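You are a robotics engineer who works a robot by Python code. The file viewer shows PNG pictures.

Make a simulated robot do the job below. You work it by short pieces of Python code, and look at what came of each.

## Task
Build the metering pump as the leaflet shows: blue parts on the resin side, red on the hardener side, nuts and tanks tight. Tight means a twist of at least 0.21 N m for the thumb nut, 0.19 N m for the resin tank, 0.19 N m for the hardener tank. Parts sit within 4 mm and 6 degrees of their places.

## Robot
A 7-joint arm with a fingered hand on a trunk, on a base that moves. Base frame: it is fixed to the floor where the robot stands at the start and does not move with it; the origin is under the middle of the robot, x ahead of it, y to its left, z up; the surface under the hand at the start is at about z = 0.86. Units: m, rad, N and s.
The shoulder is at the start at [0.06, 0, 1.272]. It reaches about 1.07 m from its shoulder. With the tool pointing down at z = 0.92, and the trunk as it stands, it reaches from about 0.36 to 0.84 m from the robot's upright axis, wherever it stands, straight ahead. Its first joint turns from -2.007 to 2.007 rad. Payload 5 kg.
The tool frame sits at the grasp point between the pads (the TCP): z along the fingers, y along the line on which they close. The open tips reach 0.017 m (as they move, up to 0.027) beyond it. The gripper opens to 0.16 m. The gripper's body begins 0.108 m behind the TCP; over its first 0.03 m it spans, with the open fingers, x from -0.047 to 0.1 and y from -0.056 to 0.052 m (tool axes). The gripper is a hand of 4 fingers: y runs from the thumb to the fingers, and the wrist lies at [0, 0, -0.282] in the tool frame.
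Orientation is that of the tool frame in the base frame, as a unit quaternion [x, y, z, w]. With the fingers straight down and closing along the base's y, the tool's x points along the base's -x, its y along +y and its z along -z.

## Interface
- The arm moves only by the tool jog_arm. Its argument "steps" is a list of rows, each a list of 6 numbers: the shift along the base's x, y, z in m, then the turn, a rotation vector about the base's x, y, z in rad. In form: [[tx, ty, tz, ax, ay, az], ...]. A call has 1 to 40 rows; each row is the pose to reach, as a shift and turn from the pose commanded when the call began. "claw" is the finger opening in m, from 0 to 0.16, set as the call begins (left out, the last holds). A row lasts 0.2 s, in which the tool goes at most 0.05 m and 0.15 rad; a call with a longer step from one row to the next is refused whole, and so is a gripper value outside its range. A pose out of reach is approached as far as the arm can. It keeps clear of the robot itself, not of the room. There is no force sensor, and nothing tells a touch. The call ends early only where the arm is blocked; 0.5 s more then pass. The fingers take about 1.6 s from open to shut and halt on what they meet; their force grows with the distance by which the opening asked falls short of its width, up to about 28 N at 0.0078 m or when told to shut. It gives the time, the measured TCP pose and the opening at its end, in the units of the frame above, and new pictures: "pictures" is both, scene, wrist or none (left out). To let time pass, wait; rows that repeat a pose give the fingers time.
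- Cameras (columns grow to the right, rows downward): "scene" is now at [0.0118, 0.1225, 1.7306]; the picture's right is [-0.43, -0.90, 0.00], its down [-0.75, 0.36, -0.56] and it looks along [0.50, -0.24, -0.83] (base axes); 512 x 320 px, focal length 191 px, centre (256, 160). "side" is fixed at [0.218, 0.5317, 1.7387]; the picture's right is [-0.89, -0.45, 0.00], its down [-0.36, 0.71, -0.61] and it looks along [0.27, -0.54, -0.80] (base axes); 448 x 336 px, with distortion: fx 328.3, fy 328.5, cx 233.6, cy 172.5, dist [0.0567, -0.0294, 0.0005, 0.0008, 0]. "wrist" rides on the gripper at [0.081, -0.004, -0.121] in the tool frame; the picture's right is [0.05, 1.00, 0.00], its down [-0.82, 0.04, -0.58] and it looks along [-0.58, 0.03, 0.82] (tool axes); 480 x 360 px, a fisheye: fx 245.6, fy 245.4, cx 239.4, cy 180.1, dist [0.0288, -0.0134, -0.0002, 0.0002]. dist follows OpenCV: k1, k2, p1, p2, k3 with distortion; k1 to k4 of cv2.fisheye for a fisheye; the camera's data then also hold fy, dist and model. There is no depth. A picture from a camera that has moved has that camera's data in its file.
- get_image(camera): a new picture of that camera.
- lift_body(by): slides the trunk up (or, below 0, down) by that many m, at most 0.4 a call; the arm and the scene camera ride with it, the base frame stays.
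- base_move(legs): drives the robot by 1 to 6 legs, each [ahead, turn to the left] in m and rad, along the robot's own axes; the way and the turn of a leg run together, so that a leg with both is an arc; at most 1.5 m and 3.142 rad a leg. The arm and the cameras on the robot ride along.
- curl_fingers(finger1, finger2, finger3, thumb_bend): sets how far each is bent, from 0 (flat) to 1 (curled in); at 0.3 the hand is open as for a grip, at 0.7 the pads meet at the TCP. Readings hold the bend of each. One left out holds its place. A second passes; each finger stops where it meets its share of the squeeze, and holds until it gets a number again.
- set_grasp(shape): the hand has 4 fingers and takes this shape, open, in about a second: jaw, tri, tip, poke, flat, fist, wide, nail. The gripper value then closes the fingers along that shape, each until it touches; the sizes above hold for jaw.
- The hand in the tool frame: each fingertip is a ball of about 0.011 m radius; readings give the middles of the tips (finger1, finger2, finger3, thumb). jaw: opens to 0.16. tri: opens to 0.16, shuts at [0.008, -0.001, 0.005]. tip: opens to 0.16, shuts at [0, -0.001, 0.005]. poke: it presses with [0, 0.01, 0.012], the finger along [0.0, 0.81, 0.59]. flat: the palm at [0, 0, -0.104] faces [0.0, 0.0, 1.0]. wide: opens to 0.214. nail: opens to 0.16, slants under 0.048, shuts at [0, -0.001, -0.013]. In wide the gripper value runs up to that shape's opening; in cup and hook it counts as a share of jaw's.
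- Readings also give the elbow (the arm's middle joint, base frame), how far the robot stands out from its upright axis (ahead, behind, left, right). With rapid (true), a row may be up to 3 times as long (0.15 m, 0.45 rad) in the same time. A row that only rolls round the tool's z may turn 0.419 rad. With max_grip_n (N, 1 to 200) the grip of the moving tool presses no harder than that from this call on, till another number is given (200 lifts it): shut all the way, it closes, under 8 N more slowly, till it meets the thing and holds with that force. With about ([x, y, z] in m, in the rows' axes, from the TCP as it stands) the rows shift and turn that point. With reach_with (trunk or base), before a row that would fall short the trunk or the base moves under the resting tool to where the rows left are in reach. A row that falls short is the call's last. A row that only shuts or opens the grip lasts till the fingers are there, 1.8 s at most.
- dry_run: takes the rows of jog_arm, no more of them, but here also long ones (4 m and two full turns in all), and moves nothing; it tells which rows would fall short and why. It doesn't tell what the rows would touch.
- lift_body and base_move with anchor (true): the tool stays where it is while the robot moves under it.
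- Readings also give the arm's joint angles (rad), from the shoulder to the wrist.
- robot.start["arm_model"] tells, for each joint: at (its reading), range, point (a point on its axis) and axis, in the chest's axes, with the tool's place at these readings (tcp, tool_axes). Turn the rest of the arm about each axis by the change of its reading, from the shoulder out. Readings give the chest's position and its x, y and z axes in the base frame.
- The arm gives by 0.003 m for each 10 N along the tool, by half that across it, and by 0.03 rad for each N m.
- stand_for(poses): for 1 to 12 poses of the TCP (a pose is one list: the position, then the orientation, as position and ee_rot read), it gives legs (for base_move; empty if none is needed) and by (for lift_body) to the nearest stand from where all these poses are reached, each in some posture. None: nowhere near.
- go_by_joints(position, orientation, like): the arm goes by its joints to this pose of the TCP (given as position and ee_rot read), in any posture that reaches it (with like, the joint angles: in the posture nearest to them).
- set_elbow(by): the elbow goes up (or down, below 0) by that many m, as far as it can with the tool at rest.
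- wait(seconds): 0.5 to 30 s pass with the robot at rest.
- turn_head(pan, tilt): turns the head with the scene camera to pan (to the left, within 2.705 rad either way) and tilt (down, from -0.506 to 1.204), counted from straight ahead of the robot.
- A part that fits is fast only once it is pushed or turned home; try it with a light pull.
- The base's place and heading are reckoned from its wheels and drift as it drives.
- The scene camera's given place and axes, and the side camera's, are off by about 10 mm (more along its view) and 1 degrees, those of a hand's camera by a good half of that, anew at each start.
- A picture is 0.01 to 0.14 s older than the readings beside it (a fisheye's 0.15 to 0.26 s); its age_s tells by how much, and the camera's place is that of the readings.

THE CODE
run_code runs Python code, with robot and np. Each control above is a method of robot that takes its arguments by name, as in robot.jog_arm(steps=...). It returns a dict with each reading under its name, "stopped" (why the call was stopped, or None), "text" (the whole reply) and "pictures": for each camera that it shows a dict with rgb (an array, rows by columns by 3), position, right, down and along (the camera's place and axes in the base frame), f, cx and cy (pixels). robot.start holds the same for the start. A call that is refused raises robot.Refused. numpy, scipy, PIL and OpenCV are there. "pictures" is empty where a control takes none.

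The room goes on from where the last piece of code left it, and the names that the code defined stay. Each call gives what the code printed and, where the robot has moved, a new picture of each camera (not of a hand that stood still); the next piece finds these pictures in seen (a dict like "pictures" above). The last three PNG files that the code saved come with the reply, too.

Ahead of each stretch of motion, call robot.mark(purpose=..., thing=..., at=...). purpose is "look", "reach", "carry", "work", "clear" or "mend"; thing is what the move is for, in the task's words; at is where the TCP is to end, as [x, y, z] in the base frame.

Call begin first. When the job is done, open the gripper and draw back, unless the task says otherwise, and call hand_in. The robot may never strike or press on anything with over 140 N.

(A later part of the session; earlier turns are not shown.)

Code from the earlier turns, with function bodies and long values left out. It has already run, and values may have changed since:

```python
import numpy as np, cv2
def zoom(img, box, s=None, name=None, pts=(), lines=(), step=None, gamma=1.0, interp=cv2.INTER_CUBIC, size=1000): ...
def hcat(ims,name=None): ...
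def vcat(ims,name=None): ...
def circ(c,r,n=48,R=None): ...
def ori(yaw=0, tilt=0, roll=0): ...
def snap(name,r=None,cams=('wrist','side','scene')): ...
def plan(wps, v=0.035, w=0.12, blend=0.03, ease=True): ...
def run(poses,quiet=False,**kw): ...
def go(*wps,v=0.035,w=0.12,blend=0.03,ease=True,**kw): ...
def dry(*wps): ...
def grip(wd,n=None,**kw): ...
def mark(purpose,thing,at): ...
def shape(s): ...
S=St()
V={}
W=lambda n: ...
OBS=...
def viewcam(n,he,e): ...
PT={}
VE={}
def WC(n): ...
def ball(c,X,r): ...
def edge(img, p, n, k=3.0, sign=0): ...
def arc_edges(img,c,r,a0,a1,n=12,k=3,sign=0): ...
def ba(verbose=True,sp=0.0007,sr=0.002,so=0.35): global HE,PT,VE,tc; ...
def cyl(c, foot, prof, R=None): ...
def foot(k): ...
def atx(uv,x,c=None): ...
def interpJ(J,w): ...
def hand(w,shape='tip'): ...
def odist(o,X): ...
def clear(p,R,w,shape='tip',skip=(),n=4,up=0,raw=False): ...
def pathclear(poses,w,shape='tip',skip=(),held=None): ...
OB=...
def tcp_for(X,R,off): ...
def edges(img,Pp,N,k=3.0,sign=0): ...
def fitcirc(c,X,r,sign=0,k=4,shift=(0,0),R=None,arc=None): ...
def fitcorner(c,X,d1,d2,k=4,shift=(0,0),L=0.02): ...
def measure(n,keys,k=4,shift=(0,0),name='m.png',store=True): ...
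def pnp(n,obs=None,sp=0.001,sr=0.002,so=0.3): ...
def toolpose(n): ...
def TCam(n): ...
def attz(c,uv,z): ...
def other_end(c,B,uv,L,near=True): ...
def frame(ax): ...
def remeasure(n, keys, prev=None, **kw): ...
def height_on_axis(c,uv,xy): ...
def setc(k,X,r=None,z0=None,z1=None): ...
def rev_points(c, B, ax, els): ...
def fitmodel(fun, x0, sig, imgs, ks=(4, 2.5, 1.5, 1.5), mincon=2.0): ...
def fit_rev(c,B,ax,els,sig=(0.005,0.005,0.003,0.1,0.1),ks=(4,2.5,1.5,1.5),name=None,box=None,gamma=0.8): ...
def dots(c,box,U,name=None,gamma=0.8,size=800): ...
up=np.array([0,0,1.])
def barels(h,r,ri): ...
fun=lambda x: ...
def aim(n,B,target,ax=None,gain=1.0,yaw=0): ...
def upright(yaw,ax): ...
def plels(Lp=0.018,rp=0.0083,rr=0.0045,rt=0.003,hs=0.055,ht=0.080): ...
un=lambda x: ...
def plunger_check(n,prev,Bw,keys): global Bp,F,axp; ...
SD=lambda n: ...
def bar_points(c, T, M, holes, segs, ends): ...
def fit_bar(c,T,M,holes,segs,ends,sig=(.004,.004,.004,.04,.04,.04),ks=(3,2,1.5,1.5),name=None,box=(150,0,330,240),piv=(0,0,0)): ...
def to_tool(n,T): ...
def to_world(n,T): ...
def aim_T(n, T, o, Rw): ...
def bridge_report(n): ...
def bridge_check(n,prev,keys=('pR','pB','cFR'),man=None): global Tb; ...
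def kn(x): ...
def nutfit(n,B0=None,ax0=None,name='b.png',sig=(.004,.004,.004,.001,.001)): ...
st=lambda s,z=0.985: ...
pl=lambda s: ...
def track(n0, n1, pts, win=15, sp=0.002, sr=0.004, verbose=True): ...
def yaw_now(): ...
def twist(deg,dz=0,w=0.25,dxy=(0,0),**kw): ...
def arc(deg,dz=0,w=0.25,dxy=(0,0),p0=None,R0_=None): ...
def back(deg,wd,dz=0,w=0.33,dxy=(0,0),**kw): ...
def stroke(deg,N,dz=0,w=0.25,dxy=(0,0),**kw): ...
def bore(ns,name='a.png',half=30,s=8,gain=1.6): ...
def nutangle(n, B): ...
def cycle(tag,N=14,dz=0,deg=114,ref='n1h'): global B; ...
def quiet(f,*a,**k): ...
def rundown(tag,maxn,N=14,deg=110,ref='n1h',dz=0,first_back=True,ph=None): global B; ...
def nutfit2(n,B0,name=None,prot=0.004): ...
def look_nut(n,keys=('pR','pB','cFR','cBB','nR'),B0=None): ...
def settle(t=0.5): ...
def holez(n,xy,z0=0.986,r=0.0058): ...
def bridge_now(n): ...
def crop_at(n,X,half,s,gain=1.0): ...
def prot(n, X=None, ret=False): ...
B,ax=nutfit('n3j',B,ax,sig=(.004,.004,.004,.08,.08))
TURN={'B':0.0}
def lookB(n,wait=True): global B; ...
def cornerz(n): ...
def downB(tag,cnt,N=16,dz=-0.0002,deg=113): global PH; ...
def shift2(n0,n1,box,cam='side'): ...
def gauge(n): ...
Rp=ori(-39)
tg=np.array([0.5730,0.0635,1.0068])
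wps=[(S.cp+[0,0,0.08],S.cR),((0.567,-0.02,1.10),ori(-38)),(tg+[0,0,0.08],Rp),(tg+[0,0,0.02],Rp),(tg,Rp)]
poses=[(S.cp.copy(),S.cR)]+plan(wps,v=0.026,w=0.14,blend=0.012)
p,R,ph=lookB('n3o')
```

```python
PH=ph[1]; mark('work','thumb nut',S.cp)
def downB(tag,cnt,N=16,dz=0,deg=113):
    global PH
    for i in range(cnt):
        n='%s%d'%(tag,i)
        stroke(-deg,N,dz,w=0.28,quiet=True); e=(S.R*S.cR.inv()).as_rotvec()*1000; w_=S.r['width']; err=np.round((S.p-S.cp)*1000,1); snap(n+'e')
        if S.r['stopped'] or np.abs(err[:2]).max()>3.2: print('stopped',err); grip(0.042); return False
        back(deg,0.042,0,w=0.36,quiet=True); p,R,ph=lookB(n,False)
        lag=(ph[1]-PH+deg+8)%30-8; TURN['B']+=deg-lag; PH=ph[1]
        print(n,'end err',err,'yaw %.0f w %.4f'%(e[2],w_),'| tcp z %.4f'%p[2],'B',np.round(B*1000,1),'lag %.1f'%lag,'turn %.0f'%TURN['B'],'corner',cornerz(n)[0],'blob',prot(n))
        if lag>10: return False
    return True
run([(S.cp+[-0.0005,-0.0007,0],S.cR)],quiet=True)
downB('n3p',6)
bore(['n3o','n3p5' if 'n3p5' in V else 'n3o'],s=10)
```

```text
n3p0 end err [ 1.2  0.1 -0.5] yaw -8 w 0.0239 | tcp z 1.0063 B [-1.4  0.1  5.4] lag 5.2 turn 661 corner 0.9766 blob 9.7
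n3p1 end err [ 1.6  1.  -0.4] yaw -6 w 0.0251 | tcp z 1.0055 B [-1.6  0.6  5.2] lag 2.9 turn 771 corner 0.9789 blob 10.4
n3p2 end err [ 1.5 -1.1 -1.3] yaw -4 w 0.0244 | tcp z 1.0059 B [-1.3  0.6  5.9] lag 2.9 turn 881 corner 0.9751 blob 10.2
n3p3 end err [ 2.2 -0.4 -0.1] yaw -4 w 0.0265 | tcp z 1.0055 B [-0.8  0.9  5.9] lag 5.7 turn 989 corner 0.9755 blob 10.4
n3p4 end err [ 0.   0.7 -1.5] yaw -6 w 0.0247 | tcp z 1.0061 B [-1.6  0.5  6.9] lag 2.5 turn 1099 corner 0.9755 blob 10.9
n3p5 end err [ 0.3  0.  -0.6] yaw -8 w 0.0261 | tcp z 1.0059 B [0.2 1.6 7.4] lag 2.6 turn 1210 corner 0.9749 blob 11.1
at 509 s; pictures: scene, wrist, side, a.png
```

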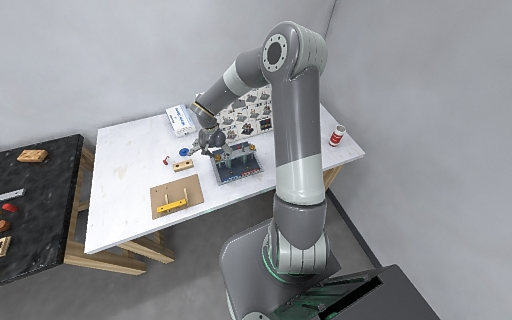

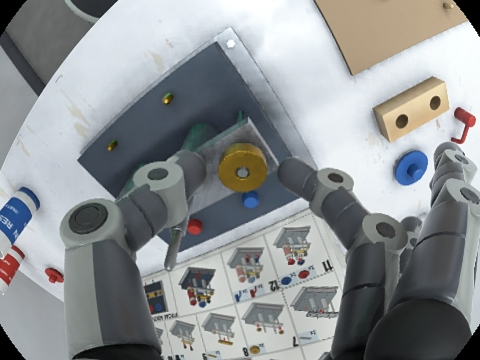

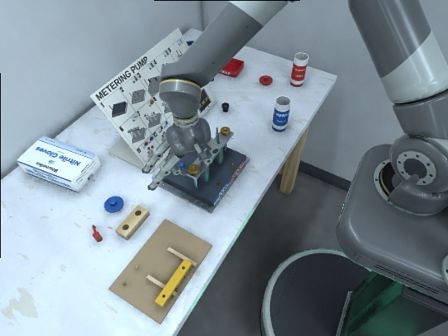

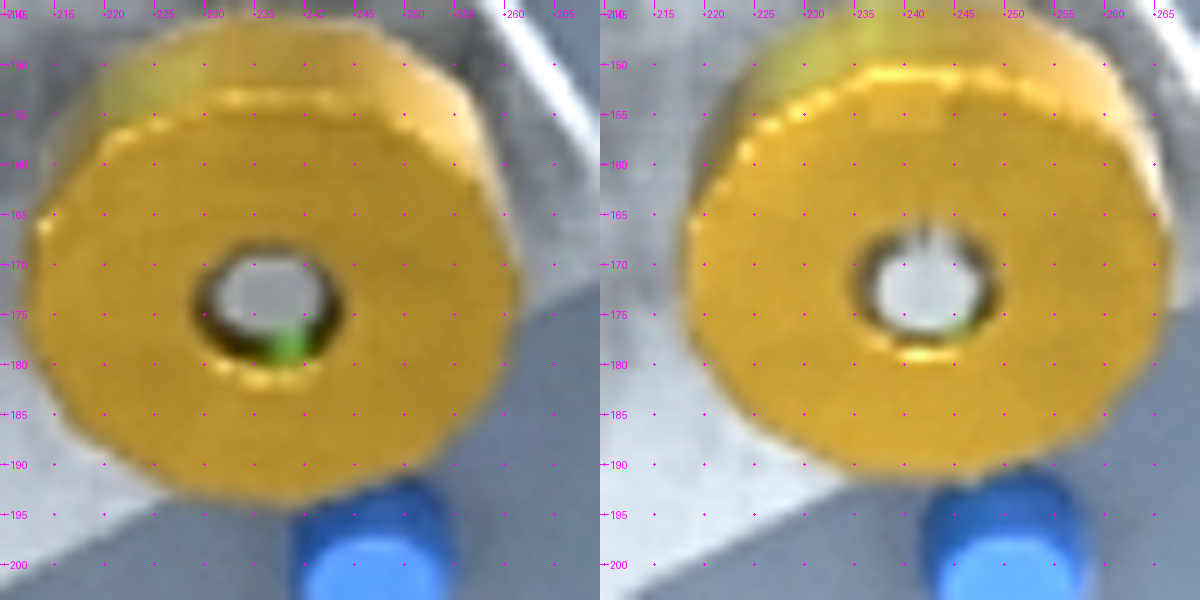

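```python
stroke(-113,16,0,w=0.28,quiet=True); err=S.p-S.cp; print(err,S.r['width'])
back(97,0.042,-0.0012,w=0.36,quiet=True); settle()
KB=('pR','pB','cFR','cBR','nR','nB')
def look_nutB(n,keys=KB):
    global B
    snap(n); VE[n]=np.zeros(6); OBS[n]={}; c=WC(n)
    ks=[]
    names,H=hand(S.r['width'],'tip'); Hw=V[n]['R'].apply(H[:,:3])+V[n]['p']
    for k in keys:   # leave out landmarks behind the hand, the nut or the bridge
        d=PT[k]-c.pos; L=np.linalg.norm(d); d/=L; tt=(Hw-c.pos)@d; dist=np.linalg.norm(Hw-c.pos-tt[:,None]*d,axis=1)-H[:,3]
        m=np.array([nm not in('cam','palm') for nm in names]); Q=c.pos+d*np.linspace(0.03,L-0.02,120)[:,None]
        ob=min(odist(OB[o],Q).min() for o in OB if o.startswith(('bridge','nut','pl','bar','stud','yoke','knob')) and o!='plate')
        if dist[m].min()>0.006 and ob>0.005: ks.append(k)
    quiet(measure,n,ks,k=4,name=None); quiet(pnp,n,sr=0.01); quiet(measure,n,ks,k=2.5,name=None); quiet(pnp,n,sr=0.01)
    p,R=toolpose(n); B=quiet(nutfit2,n,[-0.0005,0.001,0.0065],None,0.0015); ph=nutangle(n,B); e=(S.R*S.cR.inv()).as_rotvec()*1000; et=(R*S.cR.inv()).as_rotvec()*1000
    print(n,list(OBS[n]),'yaw %.1f'%(yaw_now()%360-360),'tcp',p,'B',np.round(B*1000,1),'phase tool %.1f world %.1f'%ph[:2],'lag read %.1f true %.1f'%(e[2],et[2]),'w',S.r['width'],'err',np.round((S.p-S.cp)*1000,1))
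    return ph
ph=look_nutB('n3q'); lag=(ph[1]-PH+113+8)%30-8; TURN['B']+=113-lag; PH=ph[1]; print(lag,TURN)
zoom(W('n3q'),(150,100,330,230),5,'a.png',pts=[(241,173)])
```

```text
[ 0.0001 -0.0007  0.0003] 0.0248
n3q ['pR', 'pB', 'cBR', 'nB'] yaw -55.0 tcp [0.5718 0.0629 1.0049] B [-1.6  0.7  7.6] phase tool 16.3 world 18.7 lag read -3.2 true -0.6 w 0.0423 err [-0.4  1.1  0.4]
7.400000000000006 {'B': np.float64(1315.2)}
at 515 s; pictures: scene, wrist, side, a.png
```

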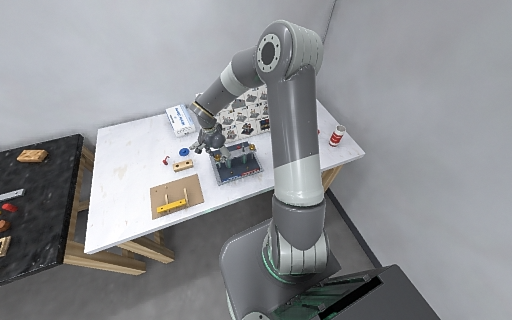

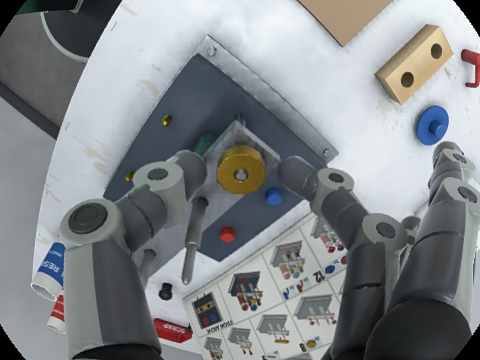

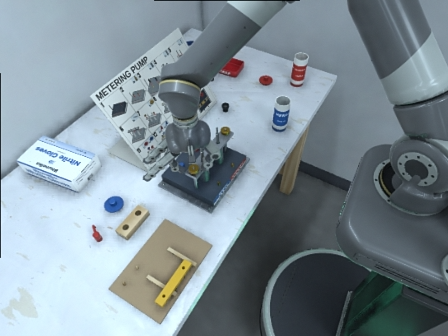

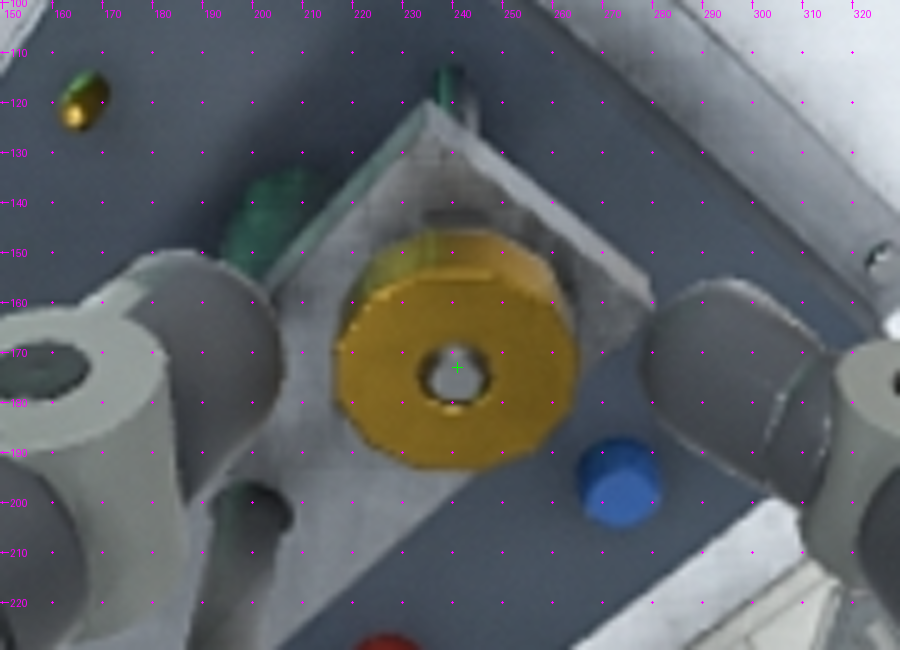

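```python
def firm(n,deg,close=False,w=0.10,dz=0,look=None):
    look=look or look_nutB
    if close: stroke(-deg,28,dz,w=w,quiet=True)
    else: twist(-deg,dz,w=w,quiet=True)
    settle(); return look(n)
ph=firm('n3r',60,True); print(S.r['fingertips'][1],S.r['fingertips'][3])
zoom(W('n3r'),(150,100,330,230),5,'a.png',pts=[(241,173)])
```

```text
n3r ['pB', 'cFR', 'nR'] yaw -115.0 tcp [0.5719 0.0631 1.0048] B [-1.1  1.4  7.1] phase tool 14.6 world 20.5 lag read -2.8 true 2.1 w 0.0234 err [ 0.5  0.8 -0.2]
[0.0001, 0.0211, 0.0058] [-0.0005, -0.0226, 0.0031]
at 520 s; pictures: scene, wrist, side, a.png
```

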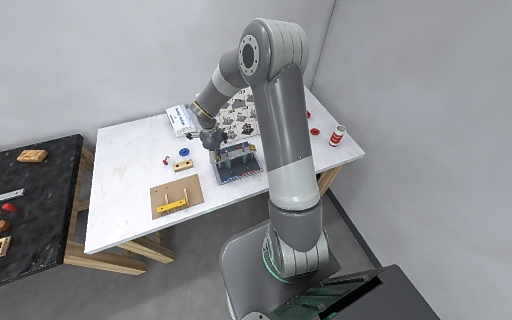

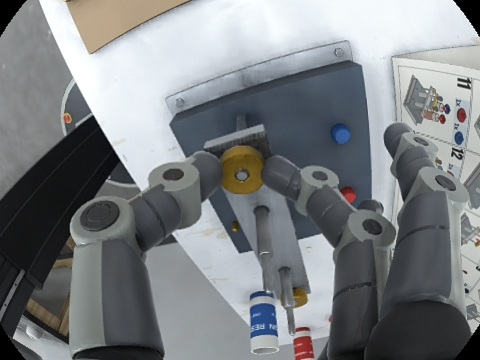

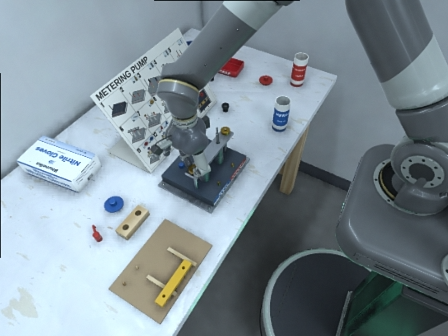

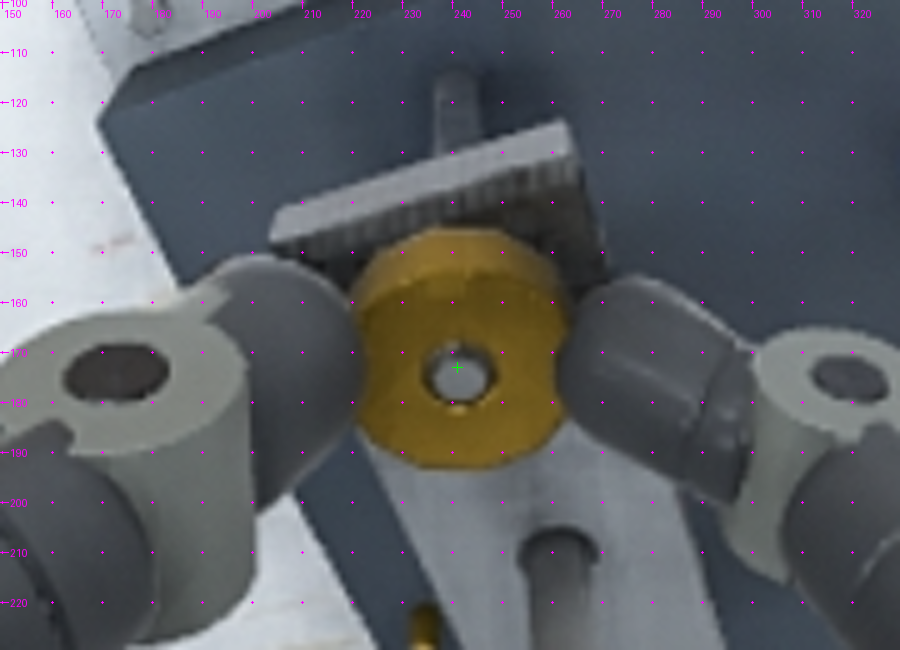

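```python
back(60,0.042,-0.0009,w=0.36,quiet=True); ph=firm('n3s',60,True); print(S.r['fingertips'][1],S.r['fingertips'][3],prot('n3s'))
hcat([zoom(W('n3s'),(190,110,290,230),5,pts=[(241,173)]),zoom(SD('n3s'),(205,120,240,155),12,step=10,gamma=0.85),zoom(SD('n3r'),(205,120,240,155),12,step=10,gamma=0.85)],'a.png')
```

```text
n3s ['pB', 'cFR', 'nR'] yaw -115.0 tcp [0.5721 0.0631 1.0043] B [-1.8  1.1  7.4] phase tool 16.2 world 19.3 lag read 4.4 true 9.8 w 0.0265 err [0.8 0.3 0.6]
[0.0003, 0.0206, 0.0063] [0.0006, -0.0235, 0.0025] 11.8
at 526 s; pictures: scene, wrist, side, a.png
```

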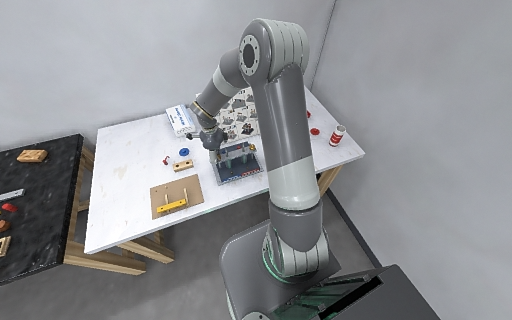

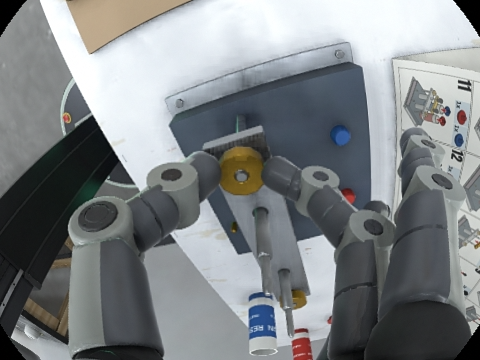

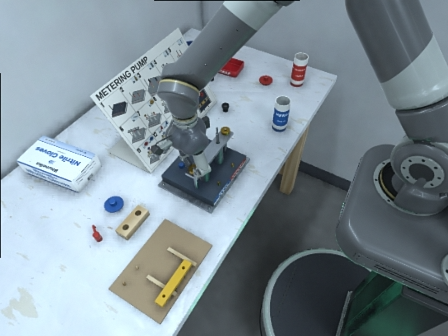

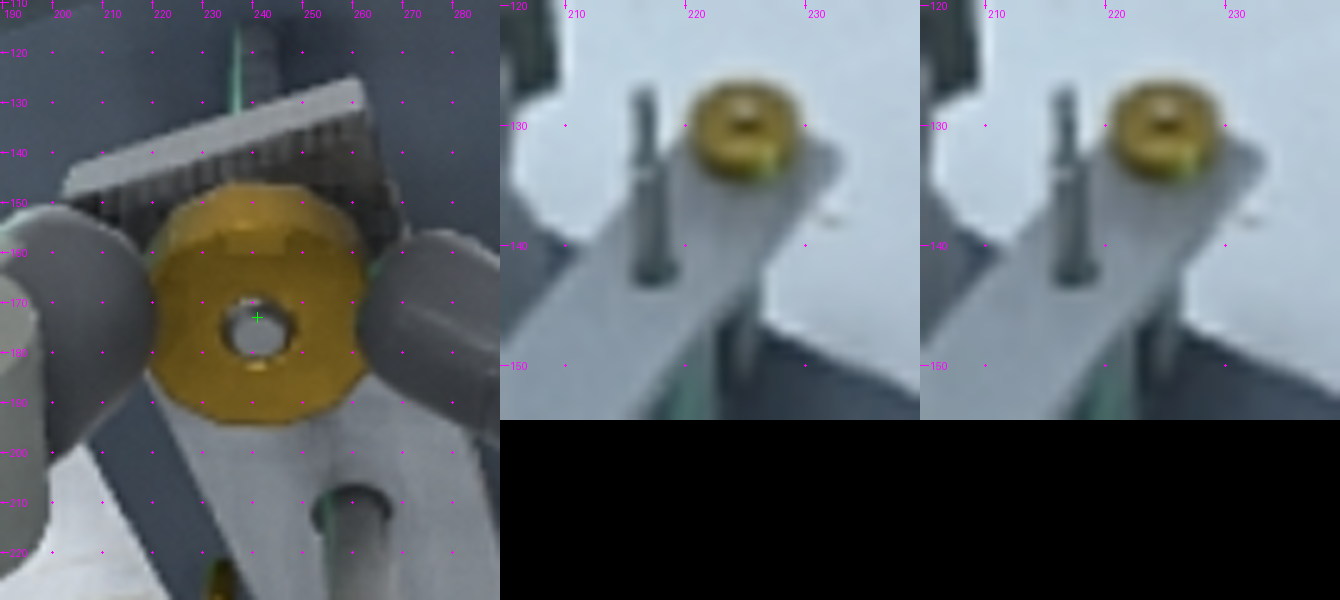

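```python
ph=firm('n3t',9,False,w=0.05); print(S.r['fingertips'][1],S.r['fingertips'][3],prot('n3t'))
print(shift2('n3r','n3s',(226,127,236,142)),shift2('n3r','n3t',(226,127,236,142)),shift2('n3r','n3t',(210,138,226,152)))
zoom(W('n3t'),(190,110,290,230),6,'a.png',pts=[(241,173)])
```

```text
n3t ['pR', 'pB', 'cBR'] yaw -124.0 tcp [0.5722 0.0613 1.0039] B [-1.8  1.3  7.4] phase tool 15.1 world 11.5 lag read 0.9 true 9.1 w 0.0264 err [0.8 0.2 0.7]
[-0.0001, 0.022, 0.0059] [0.0006, -0.0235, 0.0025] 11.6
[ 1.   -0.12 -0.06] [ 0.99 -0.12 -0.06] [ 1.    0.   -0.06]
at 528 s; pictures: scene, wrist, side, a.png
```

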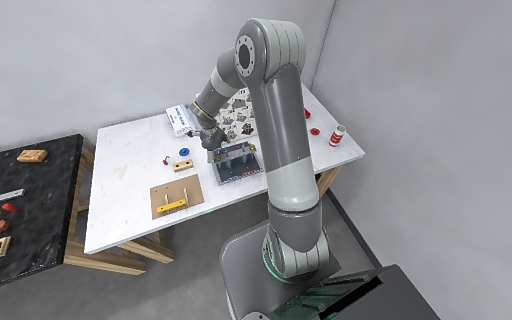

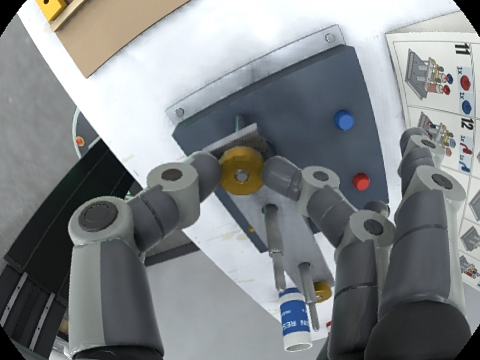

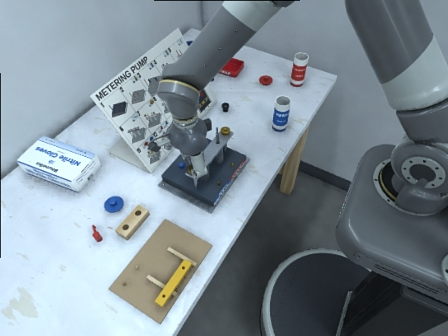

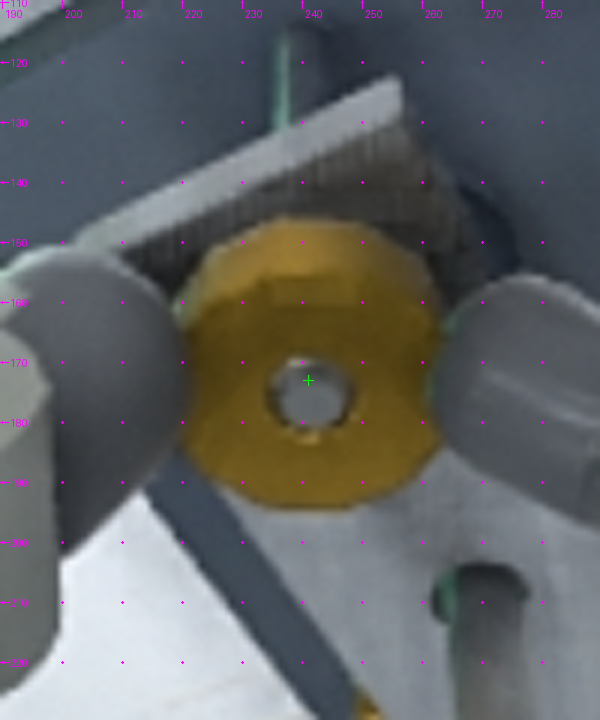

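```python
back(60,0.042,-0.0003,w=0.36,quiet=True); ph=firm('n3u',20,True,w=0.07); print(S.r['fingertips'][1],S.r['fingertips'][3],prot('n3u'))
print(shift2('n3r','n3u',(226,127,236,142)))
zoom(W('n3u'),(190,110,290,230),6,'a.png',pts=[(241,173)])
```

```text
n3u ['pR', 'cBR'] yaw -84.0 tcp [0.5703 0.0625 1.0029] B [-1.6  2.2  7. ] phase tool 12.4 world 23.6 lag read -2.8 true 0.2 w 0.0238 err [-0.9  1.8 -0.3]
[0.0006, 0.0224, 0.0056] [0.0001, -0.023, 0.0038] 12.0
[ 1.   -0.12 -0.06]
at 534 s; pictures: scene, wrist, side, a.png
```

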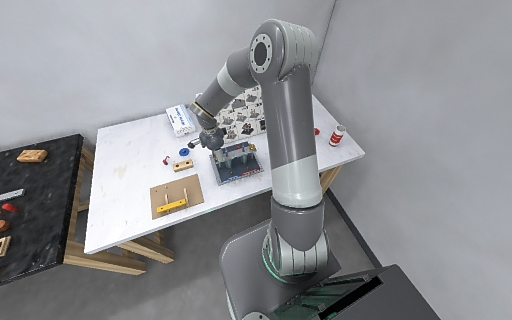

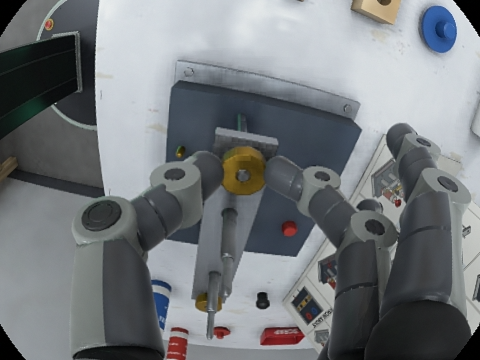

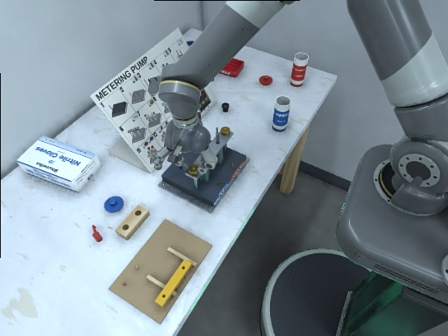

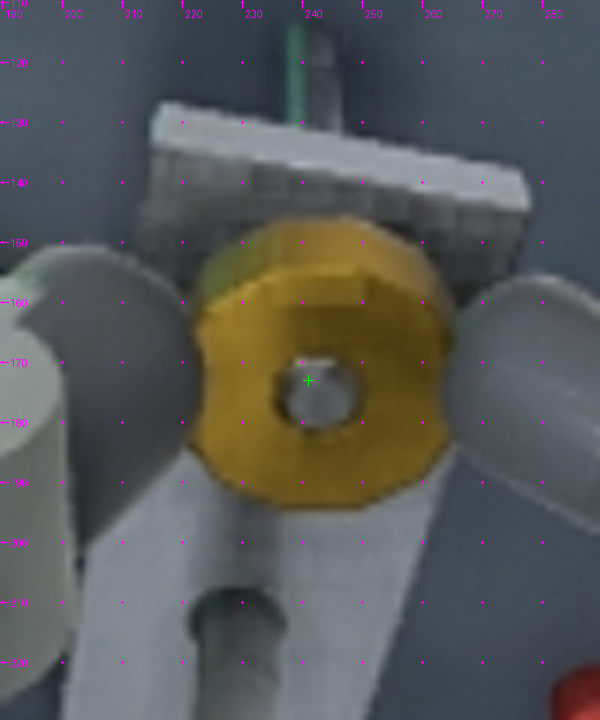

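```python
ph=firm('n3v',35,False,w=0.07); print(S.r['fingertips'][1],S.r['fingertips'][3],prot('n3v'))
print(shift2('n3r','n3v',(226,127,236,142)),shift2('n3r','n3v',(210,138,226,152)))
zoom(W('n3v'),(190,110,290,230),6,'a.png',pts=[(241,173)])
```

```text
n3v ['pB', 'cFR'] yaw -119.0 tcp [0.5715 0.0638 1.0023] B [-1.8  2.2  7.1] phase tool 6.2 world 25.0 lag read 1.4 true 3.1 w 0.0243 err [-0.5  2.2 -0.6]
[0.0006, 0.0224, 0.0056] [0.0001, -0.023, 0.0038] 11.9
[ 1.   -0.12 -0.06] [ 1.    0.   -0.06]
at 536 s; pictures: scene, wrist, side, a.png
```

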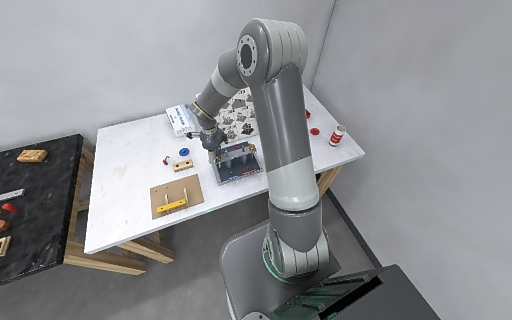

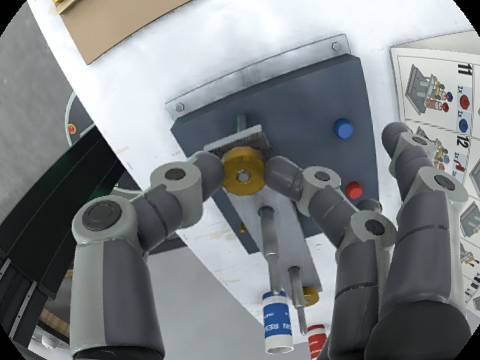

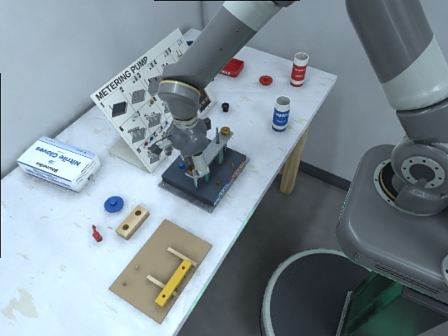

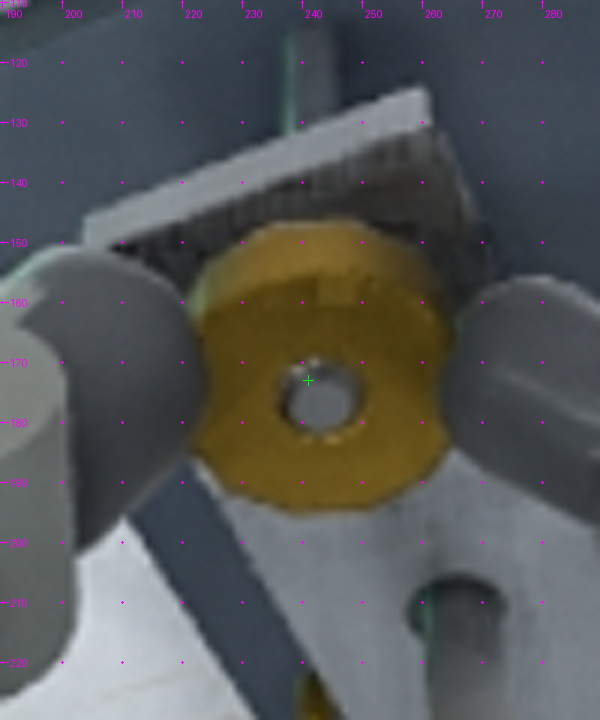

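```python
back(41,0.042,-0.0004,w=0.3,dxy=(0.0008,-0.0006),quiet=True); settle(); ph=look_nutB('n3w')
ph=firm('n3x',8,True,w=0.05); ph=firm('n3y',8,False,w=0.05)
print(shift2('n3r','n3y',(226,127,236,142)),shift2('n3r','n3y',(210,138,226,152)))
bore(['n3w','n3x','n3y'],half=40,s=6,gain=1.3)
```

```text
n3w ['pR', 'cBR'] yaw -78.0 tcp [0.5711 0.062  1.0027] B [-1.5  1.5  6.6] phase tool 19.0 world 22.9 lag read -2.5 true -1.4 w 0.0436 err [-1.9  1.8 -0.9]
n3x ['pR', 'cBR'] yaw -86.0 tcp [0.5711 0.0625 1.0027] B [-1.3  1.4  5.7] phase tool 16.0 world 18.4 lag read 5.2 true 6.9 w 0.0259 err [ 0.   1.7 -1.3]
n3y ['cFR', 'cBR'] yaw -94.0 tcp [0.5714 0.0619 1.0024] B [-0.8  1.6  6.1] phase tool 16.3 world 10.1 lag read 9.0 true 7.3 w 0.0258 err [ 0.1  1.2 -1.1]
[ 1.   -0.12 -0.06] [ 0.99  0.06 -0.06]
at 544 s; pictures: scene, wrist, side, a.png
```

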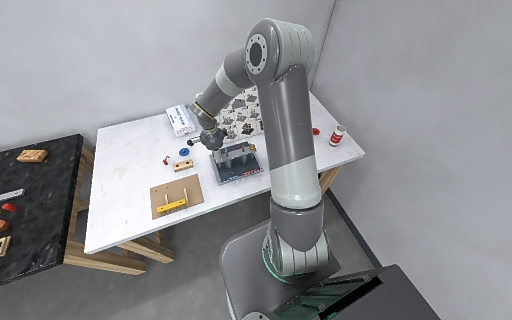

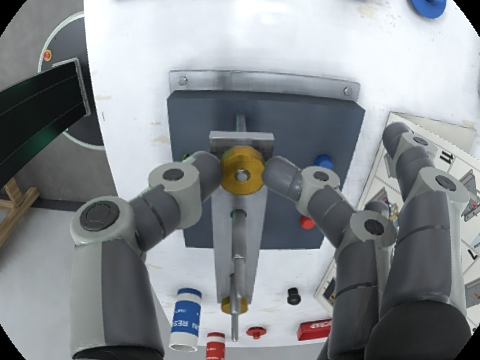

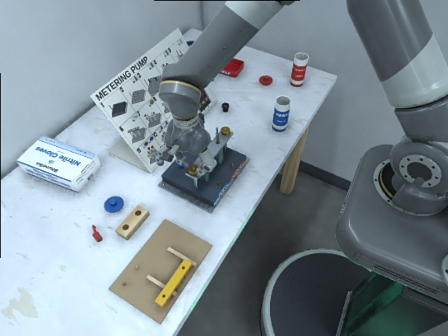

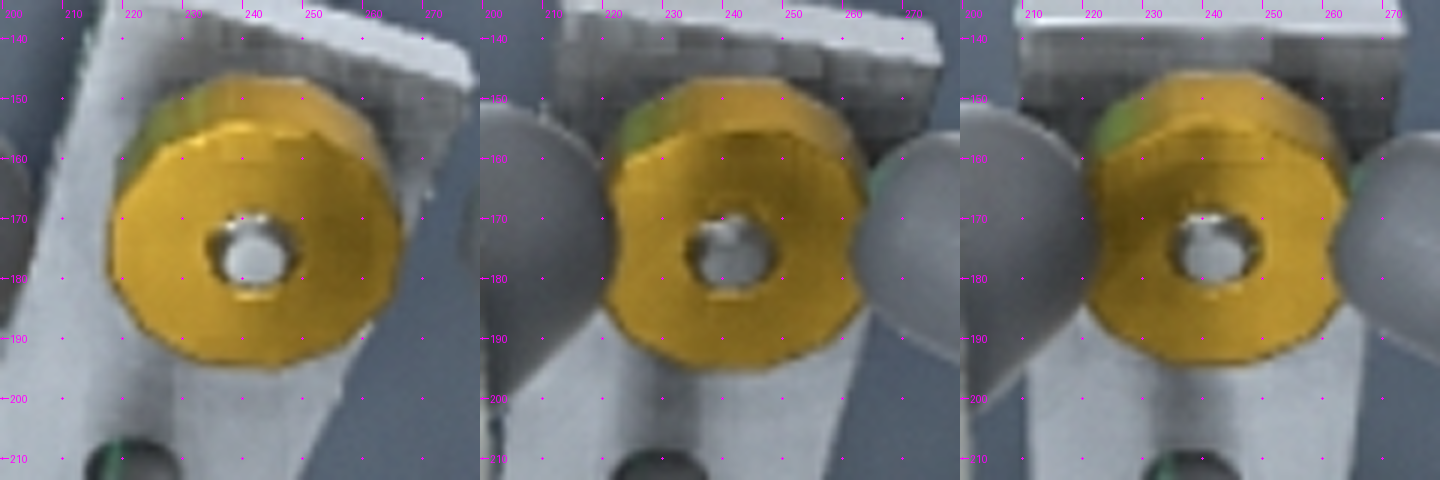

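```python
ph=firm('n3z',10,False,w=0.05); ph=firm('n3A',10,False,w=0.05)
print(shift2('n3r','n3A',(226,127,236,142)),shift2('n3r','n3A',(210,138,226,152)),prot('n3A'))
bore(['n3y','n3z','n3A'],half=40,s=6,gain=1.3)
```

```text
n3z ['pB', 'cFR', 'nR'] yaw -104.0 tcp [0.5716 0.0622 1.0028] B [0.1 1.4 5.1] phase tool 8.1 world 8.4 lag read 6.2 true 8.9 w 0.0258 err [-1.8 -0.1 -0.2]
n3A ['pB', 'cFR', 'nR'] yaw -114.0 tcp [0.5716 0.0615 1.0029] B [0.8 1.5 5. ] phase tool 10.2 world 26.3 lag read 3.0 true 9.3 w 0.0258 err [-1.9 -0.4 -0.1]
[ 1.   -0.12 -0.06] [ 1.    0.   -0.06] 11.8
at 548 s; pictures: scene, wrist, side, a.png
```

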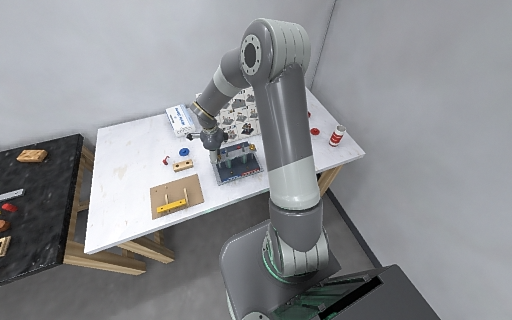

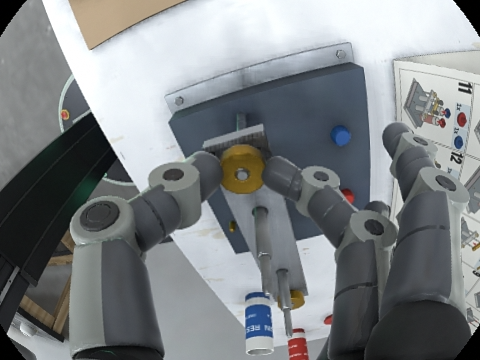

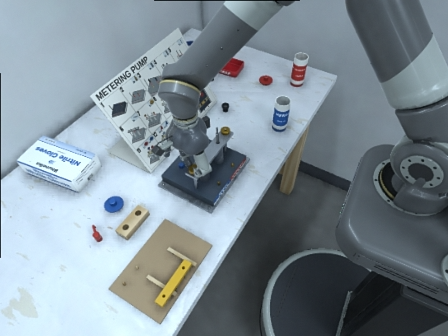

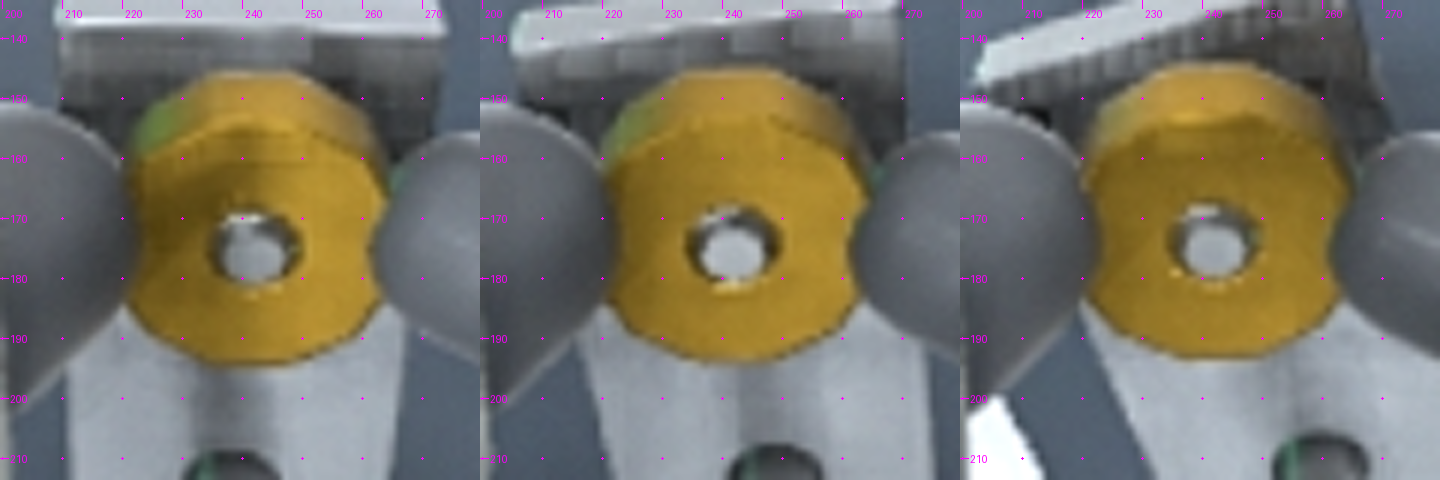

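```python
ims=[]
for n in('v1g','v2g','br0'):
    c=WC(n)
    for k in('b1','b2','b3','b4'):
        u=c.proj(PT[k])
        if not(15<u[0]<465 and 15<u[1]<345): continue
        dd=PT[k]-c.pos; ang=np.degrees(np.arctan2(np.hypot(*dd[:2]),-dd[2]))
        r0=0.0052 if k in('b1','b4') else 0.0058
        f=lambda x:[rev_points(c,np.array([x[0],x[1],PT[k][2]]),up,[('top',0,x[2])])]
        x,sd,tg,res=fitmodel(f,[PT[k][0],PT[k][1],r0],[.002,.002,.001],[c.rgb],ks=(2,1.5,1))
        print(n,k,'angle %.0f'%ang,x)
        L=[(c.proj(circ([x[0],x[1],PT[k][2]-h],x[2])),col) for h,col in((0.009,(255,0,0)),(0.012,(0,255,0)))]
        if ang<40: ims.append(zoom(c,(u[0]-16,u[1]-16,u[0]+16,u[1]+16),10,lines=L,step=0,gamma=0.6))
vcat([hcat(ims[i:i+4]) for i in range(0,len(ims),4)],'a.png')
```

```text
v1g b1 angle 12 [0.527  0.2196 0.0051]
v1g b2 angle 18 [0.5297 0.2656 0.0062]
v1g b3 angle 45 [0.5347 0.3496 0.0061]
v2g b1 angle 30 [0.527  0.2197 0.005 ]
v2g b2 angle 16 [0.5297 0.2657 0.0062]
v2g b3 angle 32 [0.5348 0.3495 0.0061]
v2g b4 angle 45 [0.5376 0.3955 0.005 ]
br0 b1 angle 37 [0.527  0.2199 0.0049]
br0 b2 angle 23 [0.5299 0.2657 0.0061]
at 548 s; pictures: a.png
```

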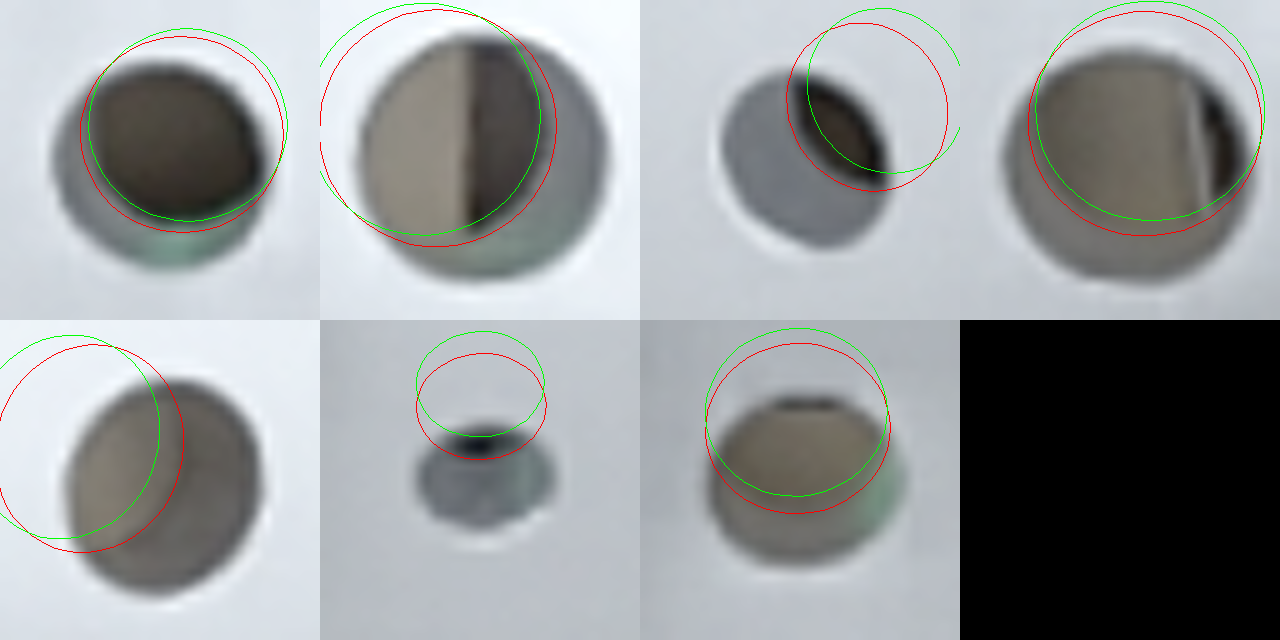

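```python
back(36,0.042,-0.0002,w=0.3,quiet=True); settle(); ph=look_nutB('n3B')
ph=firm('n3C',12,True,w=0.05); ph=firm('n3D',12,False,w=0.05); ph=firm('n3E',12,False,w=0.05)
print(shift2('n3r','n3E',(226,127,236,142)),shift2('n3r','n3E',(210,138,226,152)),prot('n3E'))
vcat([bore(['n3B','n3C'],None,half=32,s=9,gain=1.3),bore(['n3D','n3E'],None,half=32,s=9,gain=1.3)],'a.png')
```

```text
n3B ['pR', 'cBR'] yaw -78.0 tcp [0.5716 0.0615 1.0042] B [0.5 1.  5.5] phase tool 15.5 world 26.4 lag read -1.2 true -1.0 w 0.0435 err [ 0.5 -0.2  1.3]
n3C ['pR', 'cFR', 'cBR'] yaw -90.0 tcp [0.571  0.0614 1.0026] B [-0.1  1.6  5.9] phase tool 10.3 world 20.3 lag read 8.5 true 11.3 w 0.0265 err [-0.7  1.4 -0.7]
n3D ['pB', 'cFR', 'nR'] yaw -102.0 tcp [0.5712 0.0622 1.0028] B [0.2 1.3 5.6] phase tool 10.3 world 8.5 lag read 11.2 true 13.9 w 0.0265 err [-0.6  1.4 -0.7]
n3E ['pB', 'cFR', 'nR'] yaw -114.0 tcp [0.5707 0.0625 1.0033] B [0.  1.4 5.8] phase tool 10.1 world 26.9 lag read 10.2 true 16.7 w 0.0265 err [-0.5  1.5 -0.6]
[ 1.   -0.12 -0.06] [ 1.    0.   -0.06] 12.0
at 558 s; pictures: scene, wrist, side, a.png
```

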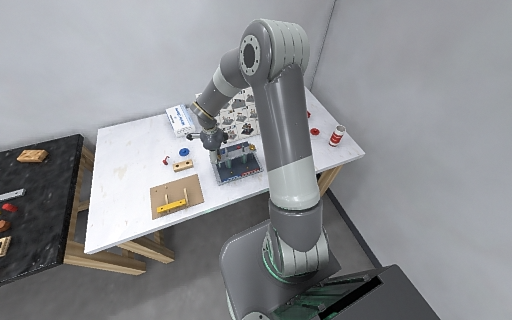

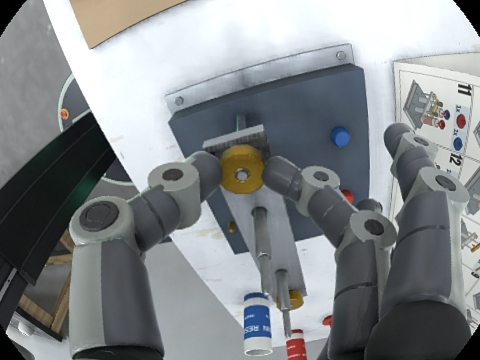

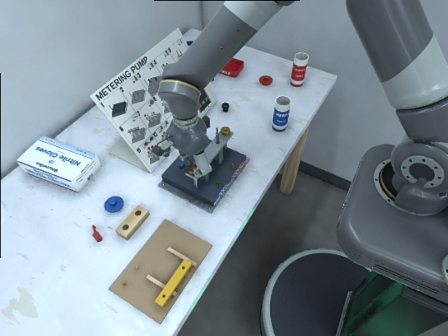

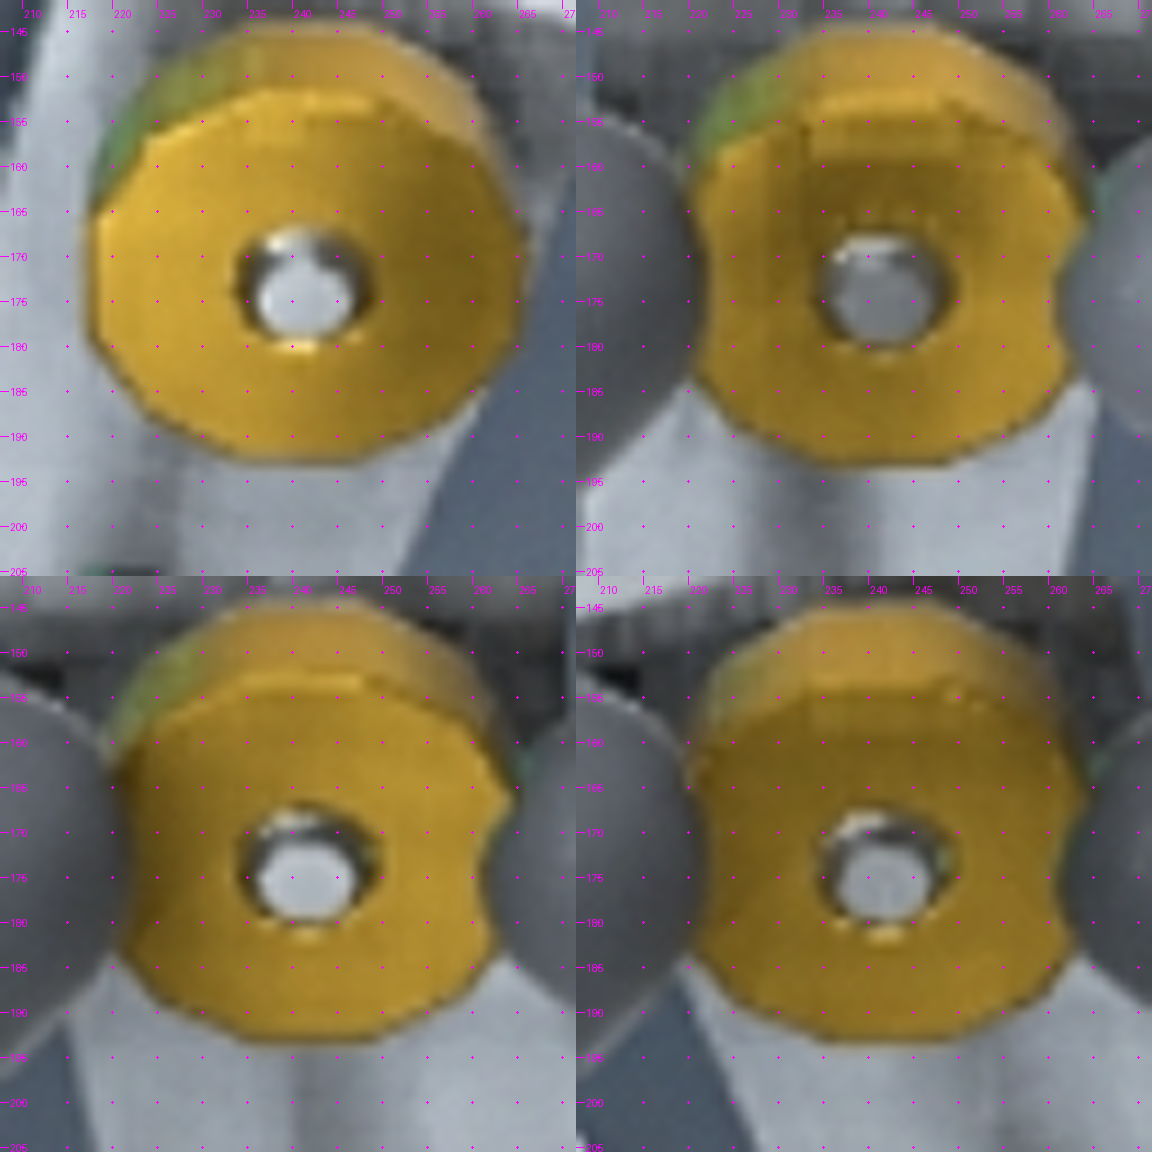

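```python
Rp=ori(-70); tg=np.array([0.5624,-0.1126,1.0040])
wps=[(S.cp+[0,0,0.085],S.cR),((0.567,-0.03,1.10),ori(-90)),(tg+[0,0,0.085],Rp),(tg+[0,0,0.02],Rp),(tg,Rp)]
poses=[(S.cp.copy(),S.cR)]+plan(wps,v=0.026,w=0.14,blend=0.012)
print(pathclear(poses[1:],0.042,'tip',skip=('table',)))
mark('reach','thumb nut',tg); run(poses,claw=0.042); settle()
KR=('pR','pB','cFR','cBR','nR','cBB')
look_nutR=lambda n:look_nutB(n,KR)
ph=look_nutR('t0'); print(prot('t0'),gauge('t0'))
zoom(W('t0'),(150,100,330,230),5,'a.png',pts=[(241,173)])
```

```text
nutR/f2_tip@15 4 bridge/f2_tip@15 4 nutB/f2_tip@0 4 studR/f2_tip@15 15 studB/f2_tip@0 15 of 16 rows
t=563.2 stop None p [ 0.5616 -0.1112  1.0051] err mm [-0.8  1.4  1.1] rot err mrad [-3.3  2.3 -0.9] w 0.0418 bend [0.01, 0.6, 0.01, 0.59]
   tips [[0.0295, 0.1257, -0.0155], [0.0001, 0.0317, 0.0069], [-0.0298, 0.1245, -0.0146], [0.0001, -0.033, 0.0044]] J [0.654, 0.649, 0.541, 1.913, -0.716, 0.834, -0.384] chest [-0.0002, -0.0008, 1.2724]
t0 ['pR', 'pB', 'cFR', 'nR', 'cBB'] yaw -70.0 tcp [ 0.5607 -0.1126  1.0036] B [-1.9  0.4  5.9] phase tool 26.4 world 23.6 lag read -0.9 true 0.1 w 0.0418 err [-0.9  1.4  0.6]
11.4 (array([0.97, 0.31]), array([0.98, 0.94]))
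at 564 s; pictures: scene, wrist, side, a.png
```

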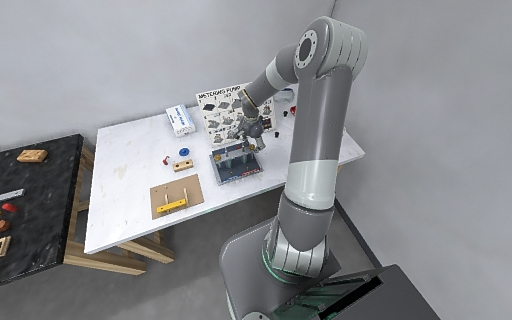

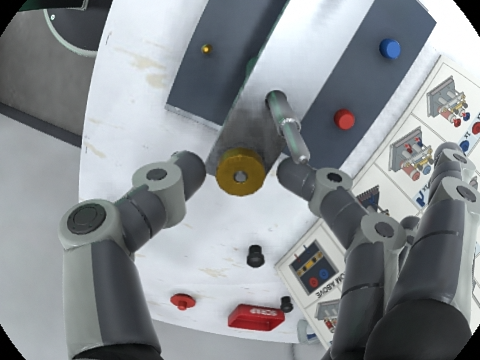

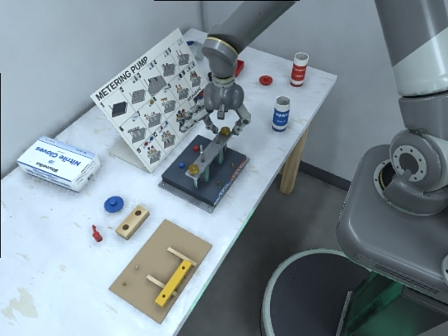

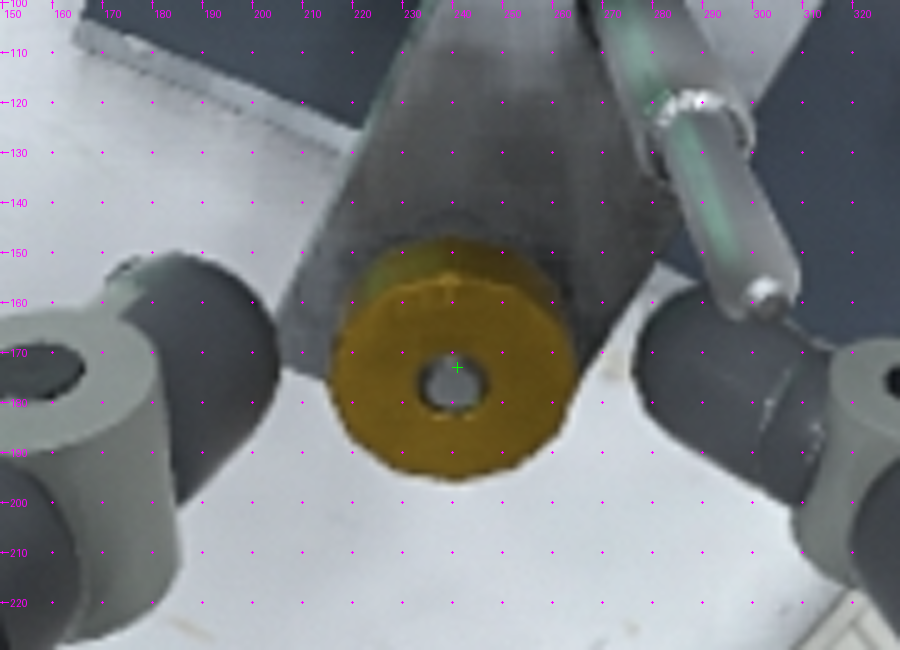

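```python
mark('work','thumb nut',S.cp)
run(arc(19,0.0005,0.2,dxy=(0.0008,-0.0007)),quiet=True)
ph=firm('t1',60,True,w=0.09,dz=-0.0003,look=look_nutR); print(prot('t1'),gauge('t1'),shift2('t0','t1',(181,168,189,179)),shift2('t0','t1',(190,175,203,183)))
zoom(W('t1'),(190,110,290,230),6,'a.png',pts=[(241,173)])
```

```text
t1 ['pR', 'cBR', 'nR'] yaw -111.0 tcp [ 0.5609 -0.114   1.002 ] B [-1.4  1.6  8.1] phase tool 14.6 world 24.5 lag read 3.9 true 3.0 w 0.0257 err [-1.4  0.  -0.5]
11.7 (array([0.97, 0.25]), array([0.98, 1.  ])) [ 1.    0.   -0.06] [1. 0. 0.]
at 569 s; pictures: scene, wrist, side, a.png
```

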